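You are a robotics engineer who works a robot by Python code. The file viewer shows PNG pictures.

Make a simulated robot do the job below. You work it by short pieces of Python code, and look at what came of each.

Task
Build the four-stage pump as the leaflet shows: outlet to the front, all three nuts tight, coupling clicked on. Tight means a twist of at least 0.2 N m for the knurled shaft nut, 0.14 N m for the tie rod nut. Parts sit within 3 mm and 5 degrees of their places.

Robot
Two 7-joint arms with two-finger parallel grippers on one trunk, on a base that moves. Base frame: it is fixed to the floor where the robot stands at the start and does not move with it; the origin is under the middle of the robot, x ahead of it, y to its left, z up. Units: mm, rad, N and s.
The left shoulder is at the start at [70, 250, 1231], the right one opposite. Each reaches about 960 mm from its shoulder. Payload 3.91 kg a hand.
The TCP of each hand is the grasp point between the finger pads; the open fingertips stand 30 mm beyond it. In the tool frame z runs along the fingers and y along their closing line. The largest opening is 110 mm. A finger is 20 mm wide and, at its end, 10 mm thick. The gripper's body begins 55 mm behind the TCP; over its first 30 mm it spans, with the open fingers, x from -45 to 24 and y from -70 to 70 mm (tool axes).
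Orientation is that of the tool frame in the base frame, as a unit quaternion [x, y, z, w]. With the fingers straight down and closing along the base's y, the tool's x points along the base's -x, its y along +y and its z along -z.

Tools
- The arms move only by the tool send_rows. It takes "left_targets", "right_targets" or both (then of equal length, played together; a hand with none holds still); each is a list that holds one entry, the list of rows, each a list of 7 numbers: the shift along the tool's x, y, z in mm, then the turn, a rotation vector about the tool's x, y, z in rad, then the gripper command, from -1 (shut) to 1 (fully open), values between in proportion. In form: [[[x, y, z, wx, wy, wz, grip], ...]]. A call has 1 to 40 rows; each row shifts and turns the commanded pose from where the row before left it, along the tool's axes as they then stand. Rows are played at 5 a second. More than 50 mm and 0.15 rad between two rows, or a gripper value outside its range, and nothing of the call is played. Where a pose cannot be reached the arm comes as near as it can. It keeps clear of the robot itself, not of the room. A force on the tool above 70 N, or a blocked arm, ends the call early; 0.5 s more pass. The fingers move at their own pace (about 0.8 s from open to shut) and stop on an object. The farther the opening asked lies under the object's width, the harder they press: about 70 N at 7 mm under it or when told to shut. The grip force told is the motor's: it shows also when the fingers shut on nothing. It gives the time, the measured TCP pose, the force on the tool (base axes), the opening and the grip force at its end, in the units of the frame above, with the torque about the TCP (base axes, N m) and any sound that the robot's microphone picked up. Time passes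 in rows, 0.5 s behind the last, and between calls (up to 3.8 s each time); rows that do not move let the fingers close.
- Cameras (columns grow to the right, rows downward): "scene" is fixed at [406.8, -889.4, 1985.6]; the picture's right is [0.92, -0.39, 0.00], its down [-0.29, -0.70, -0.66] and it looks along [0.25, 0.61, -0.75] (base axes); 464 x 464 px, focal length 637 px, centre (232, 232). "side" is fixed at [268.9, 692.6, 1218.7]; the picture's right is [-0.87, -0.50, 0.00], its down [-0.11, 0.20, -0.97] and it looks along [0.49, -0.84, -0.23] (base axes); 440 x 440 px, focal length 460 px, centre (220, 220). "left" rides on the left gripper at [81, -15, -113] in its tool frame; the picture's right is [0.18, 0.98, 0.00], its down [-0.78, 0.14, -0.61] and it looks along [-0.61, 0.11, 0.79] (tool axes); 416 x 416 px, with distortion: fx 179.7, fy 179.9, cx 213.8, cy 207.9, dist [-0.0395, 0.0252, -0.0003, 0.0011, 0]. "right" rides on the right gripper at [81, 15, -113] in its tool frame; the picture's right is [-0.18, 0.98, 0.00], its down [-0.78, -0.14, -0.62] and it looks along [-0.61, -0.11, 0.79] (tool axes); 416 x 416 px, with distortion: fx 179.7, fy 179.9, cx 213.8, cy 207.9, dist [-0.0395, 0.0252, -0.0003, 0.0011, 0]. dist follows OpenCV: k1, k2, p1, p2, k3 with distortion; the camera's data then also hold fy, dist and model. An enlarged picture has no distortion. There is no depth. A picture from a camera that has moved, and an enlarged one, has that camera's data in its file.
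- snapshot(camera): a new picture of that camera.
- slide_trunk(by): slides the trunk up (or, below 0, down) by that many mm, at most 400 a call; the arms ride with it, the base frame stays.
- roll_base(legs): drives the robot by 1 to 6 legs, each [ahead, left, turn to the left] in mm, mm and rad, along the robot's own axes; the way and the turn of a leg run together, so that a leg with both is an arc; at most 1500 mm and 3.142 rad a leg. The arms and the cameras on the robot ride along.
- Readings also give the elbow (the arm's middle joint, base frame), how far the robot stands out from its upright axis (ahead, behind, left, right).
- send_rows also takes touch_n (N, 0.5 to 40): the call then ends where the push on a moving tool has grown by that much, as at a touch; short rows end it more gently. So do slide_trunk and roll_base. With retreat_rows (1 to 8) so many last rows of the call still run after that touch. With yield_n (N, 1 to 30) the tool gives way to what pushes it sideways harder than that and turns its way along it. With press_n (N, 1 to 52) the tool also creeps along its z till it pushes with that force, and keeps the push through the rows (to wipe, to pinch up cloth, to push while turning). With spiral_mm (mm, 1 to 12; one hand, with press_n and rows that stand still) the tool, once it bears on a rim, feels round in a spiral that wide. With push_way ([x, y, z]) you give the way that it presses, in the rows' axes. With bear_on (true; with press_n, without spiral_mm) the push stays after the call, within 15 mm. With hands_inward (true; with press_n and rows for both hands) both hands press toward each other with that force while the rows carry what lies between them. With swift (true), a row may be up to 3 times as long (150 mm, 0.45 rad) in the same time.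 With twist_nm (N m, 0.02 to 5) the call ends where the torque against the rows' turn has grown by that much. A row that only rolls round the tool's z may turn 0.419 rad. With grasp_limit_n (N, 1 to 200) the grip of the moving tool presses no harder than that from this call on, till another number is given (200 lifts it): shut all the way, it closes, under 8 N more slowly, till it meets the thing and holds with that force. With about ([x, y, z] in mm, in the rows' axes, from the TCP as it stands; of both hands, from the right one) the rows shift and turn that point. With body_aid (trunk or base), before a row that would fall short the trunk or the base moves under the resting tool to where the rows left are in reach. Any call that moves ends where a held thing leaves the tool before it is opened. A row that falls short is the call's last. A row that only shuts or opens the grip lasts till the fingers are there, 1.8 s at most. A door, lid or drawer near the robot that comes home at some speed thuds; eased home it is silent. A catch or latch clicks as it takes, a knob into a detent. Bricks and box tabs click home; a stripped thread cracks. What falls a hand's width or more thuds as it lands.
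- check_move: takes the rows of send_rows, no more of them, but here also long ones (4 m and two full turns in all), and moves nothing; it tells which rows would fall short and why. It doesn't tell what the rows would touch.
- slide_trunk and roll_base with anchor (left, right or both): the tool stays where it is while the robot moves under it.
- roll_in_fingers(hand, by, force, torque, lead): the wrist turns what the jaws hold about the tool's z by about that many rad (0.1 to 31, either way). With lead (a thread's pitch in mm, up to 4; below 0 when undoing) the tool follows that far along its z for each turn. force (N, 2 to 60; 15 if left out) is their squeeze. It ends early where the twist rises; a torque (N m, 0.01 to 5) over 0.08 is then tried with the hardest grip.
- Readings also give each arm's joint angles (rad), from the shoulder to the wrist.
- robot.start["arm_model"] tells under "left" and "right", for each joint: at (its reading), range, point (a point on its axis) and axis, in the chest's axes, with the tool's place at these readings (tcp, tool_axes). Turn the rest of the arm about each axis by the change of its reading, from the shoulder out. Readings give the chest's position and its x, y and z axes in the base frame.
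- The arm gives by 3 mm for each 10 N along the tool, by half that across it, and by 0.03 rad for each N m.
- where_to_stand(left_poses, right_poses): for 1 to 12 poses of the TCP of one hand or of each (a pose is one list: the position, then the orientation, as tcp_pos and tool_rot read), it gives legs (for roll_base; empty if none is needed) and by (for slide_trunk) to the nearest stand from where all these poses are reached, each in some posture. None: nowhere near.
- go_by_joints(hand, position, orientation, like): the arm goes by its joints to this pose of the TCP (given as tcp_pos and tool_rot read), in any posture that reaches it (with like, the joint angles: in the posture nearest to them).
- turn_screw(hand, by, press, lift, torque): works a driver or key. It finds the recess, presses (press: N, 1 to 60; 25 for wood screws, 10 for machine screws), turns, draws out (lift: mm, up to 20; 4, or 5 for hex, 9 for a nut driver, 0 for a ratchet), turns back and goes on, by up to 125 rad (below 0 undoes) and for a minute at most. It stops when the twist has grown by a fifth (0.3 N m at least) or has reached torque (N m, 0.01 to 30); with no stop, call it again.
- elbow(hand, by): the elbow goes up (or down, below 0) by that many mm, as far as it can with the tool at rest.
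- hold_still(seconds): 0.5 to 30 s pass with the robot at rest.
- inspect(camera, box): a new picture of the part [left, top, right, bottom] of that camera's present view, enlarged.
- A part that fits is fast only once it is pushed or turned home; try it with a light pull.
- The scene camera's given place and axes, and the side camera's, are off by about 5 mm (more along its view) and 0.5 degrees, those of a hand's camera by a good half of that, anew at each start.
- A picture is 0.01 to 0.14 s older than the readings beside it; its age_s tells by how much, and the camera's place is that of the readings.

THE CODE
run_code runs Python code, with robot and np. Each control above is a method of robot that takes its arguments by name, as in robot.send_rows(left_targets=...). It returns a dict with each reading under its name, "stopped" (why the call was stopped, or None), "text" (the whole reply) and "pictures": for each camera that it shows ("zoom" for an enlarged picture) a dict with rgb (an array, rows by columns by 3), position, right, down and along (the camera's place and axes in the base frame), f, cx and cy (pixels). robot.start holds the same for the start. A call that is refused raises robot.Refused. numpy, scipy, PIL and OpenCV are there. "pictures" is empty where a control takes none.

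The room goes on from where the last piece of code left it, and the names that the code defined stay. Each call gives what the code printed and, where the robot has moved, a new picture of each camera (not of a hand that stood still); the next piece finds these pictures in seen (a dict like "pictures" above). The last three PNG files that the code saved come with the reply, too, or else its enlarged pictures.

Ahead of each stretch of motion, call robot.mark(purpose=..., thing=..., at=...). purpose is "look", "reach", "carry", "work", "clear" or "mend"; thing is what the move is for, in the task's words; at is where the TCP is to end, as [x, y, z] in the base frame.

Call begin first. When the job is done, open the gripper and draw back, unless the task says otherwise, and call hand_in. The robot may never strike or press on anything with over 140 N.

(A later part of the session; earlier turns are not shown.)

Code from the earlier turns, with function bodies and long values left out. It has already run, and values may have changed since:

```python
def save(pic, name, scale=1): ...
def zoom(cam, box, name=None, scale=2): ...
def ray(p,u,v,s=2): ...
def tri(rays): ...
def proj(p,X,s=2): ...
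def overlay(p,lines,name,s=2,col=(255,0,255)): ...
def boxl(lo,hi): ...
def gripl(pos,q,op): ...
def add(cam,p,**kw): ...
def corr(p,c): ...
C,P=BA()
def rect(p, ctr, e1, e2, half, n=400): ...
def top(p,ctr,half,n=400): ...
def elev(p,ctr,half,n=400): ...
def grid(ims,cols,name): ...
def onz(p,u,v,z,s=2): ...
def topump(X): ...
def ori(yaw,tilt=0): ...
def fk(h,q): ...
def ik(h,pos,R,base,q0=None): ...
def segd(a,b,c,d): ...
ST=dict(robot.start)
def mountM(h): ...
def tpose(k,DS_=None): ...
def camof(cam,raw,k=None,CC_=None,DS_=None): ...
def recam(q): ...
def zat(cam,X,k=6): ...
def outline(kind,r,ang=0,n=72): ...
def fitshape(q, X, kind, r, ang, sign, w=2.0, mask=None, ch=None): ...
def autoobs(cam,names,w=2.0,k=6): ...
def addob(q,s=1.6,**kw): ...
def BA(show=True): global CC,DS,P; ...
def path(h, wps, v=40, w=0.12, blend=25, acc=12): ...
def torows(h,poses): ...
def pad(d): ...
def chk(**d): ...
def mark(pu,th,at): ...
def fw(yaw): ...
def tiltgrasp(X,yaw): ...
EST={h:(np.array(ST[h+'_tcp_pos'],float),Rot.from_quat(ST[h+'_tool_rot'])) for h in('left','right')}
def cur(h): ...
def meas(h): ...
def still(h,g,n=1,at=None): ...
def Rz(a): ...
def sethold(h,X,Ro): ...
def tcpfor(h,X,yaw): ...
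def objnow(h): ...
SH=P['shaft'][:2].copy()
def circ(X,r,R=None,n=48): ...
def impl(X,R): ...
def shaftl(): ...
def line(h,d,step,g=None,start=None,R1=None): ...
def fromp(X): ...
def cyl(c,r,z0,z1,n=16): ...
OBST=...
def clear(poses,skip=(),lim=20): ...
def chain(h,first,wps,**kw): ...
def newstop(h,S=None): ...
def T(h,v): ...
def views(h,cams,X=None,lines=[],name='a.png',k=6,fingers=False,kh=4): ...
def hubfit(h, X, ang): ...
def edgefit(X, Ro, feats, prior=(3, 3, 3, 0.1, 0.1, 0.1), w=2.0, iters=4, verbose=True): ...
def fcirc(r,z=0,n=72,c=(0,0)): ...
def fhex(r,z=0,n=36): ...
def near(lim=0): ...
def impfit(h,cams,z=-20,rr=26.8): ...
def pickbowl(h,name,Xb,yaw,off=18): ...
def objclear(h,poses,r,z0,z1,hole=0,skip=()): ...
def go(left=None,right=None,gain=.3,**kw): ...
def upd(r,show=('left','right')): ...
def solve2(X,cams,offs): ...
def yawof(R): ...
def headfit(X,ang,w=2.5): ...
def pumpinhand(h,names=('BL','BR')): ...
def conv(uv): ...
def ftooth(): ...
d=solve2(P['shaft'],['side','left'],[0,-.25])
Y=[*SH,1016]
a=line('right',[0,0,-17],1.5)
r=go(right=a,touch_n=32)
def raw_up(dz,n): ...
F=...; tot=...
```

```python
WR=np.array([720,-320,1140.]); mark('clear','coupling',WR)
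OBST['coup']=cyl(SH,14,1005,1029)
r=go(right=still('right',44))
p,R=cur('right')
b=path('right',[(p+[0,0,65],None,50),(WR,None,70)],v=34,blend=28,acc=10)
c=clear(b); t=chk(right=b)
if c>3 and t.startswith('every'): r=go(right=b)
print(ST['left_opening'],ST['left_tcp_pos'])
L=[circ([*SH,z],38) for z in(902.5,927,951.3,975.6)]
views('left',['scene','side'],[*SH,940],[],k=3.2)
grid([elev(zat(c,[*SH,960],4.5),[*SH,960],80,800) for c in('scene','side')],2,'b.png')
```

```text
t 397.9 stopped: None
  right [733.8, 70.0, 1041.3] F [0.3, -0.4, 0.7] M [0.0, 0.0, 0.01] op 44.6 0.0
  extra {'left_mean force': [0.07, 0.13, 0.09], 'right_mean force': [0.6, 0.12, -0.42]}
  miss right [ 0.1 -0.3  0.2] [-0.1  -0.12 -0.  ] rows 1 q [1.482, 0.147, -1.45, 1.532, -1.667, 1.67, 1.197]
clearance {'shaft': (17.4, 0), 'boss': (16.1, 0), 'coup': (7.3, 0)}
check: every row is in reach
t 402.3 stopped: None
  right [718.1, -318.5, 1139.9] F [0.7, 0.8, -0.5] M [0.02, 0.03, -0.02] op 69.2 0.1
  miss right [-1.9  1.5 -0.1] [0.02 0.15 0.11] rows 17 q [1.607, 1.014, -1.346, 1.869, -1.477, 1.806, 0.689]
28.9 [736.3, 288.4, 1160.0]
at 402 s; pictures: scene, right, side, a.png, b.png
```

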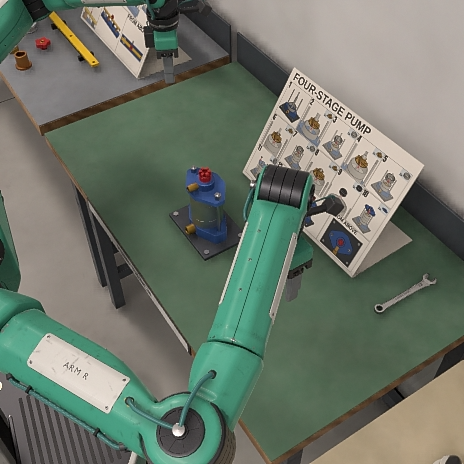

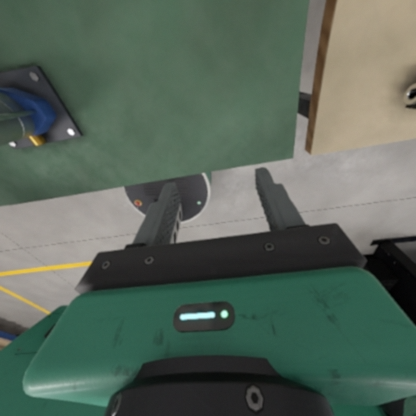

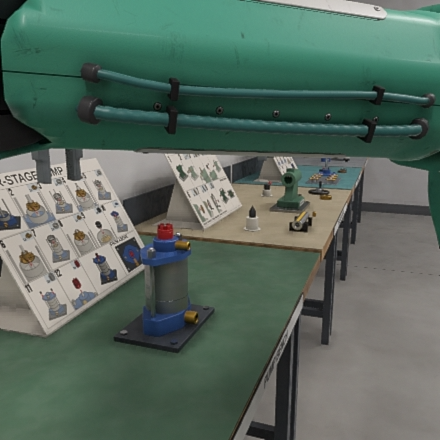

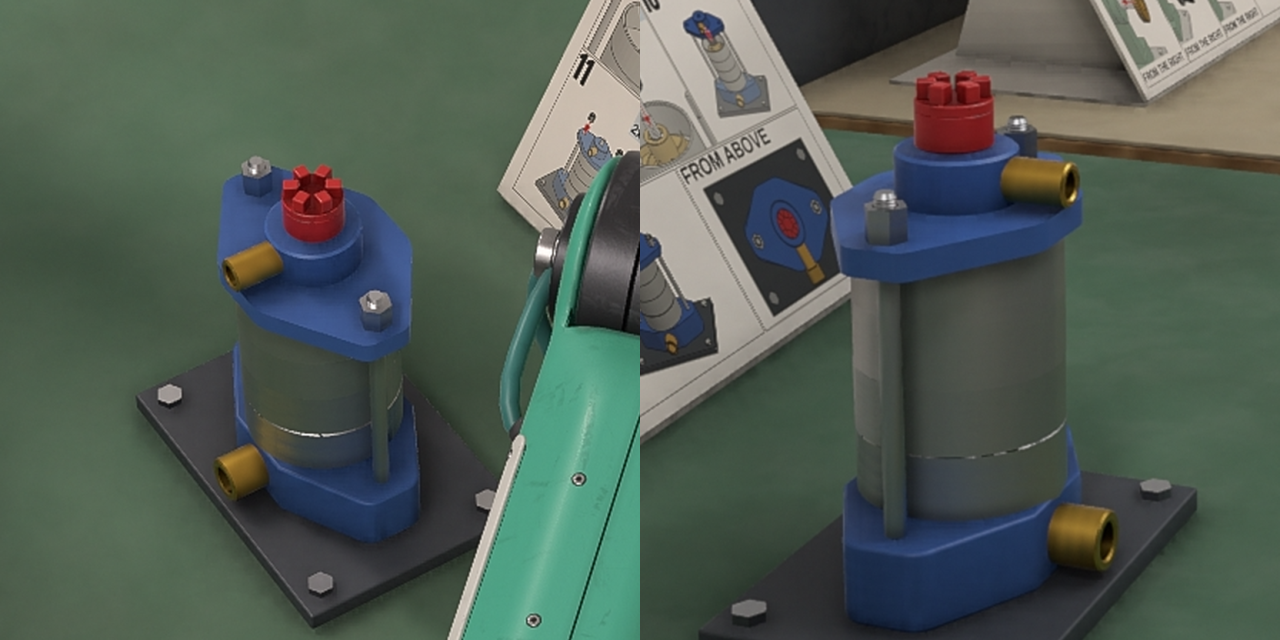

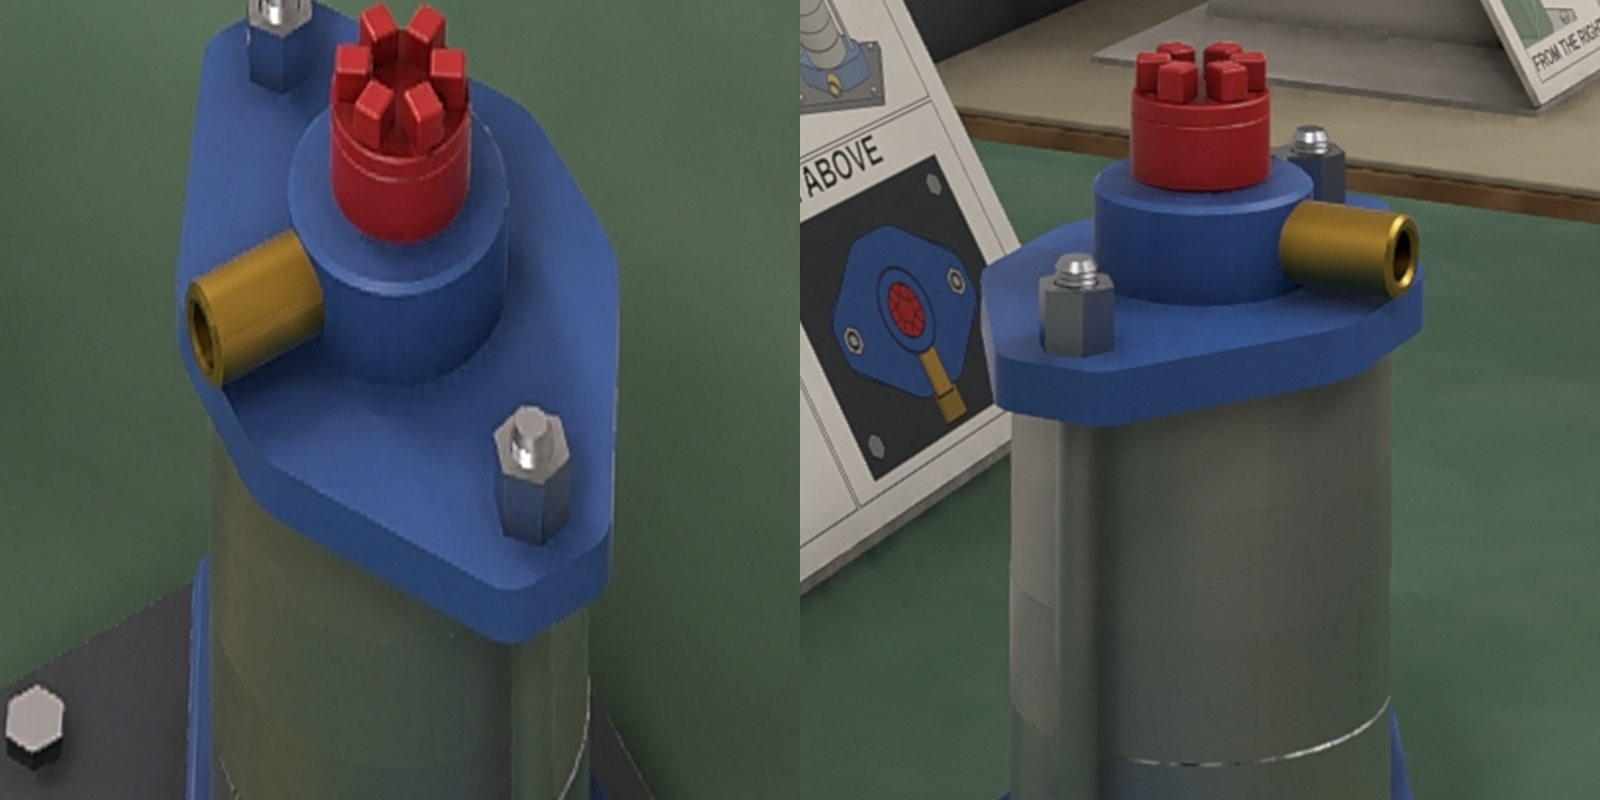

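Request:
hand_in()

```text
Handed in.
```

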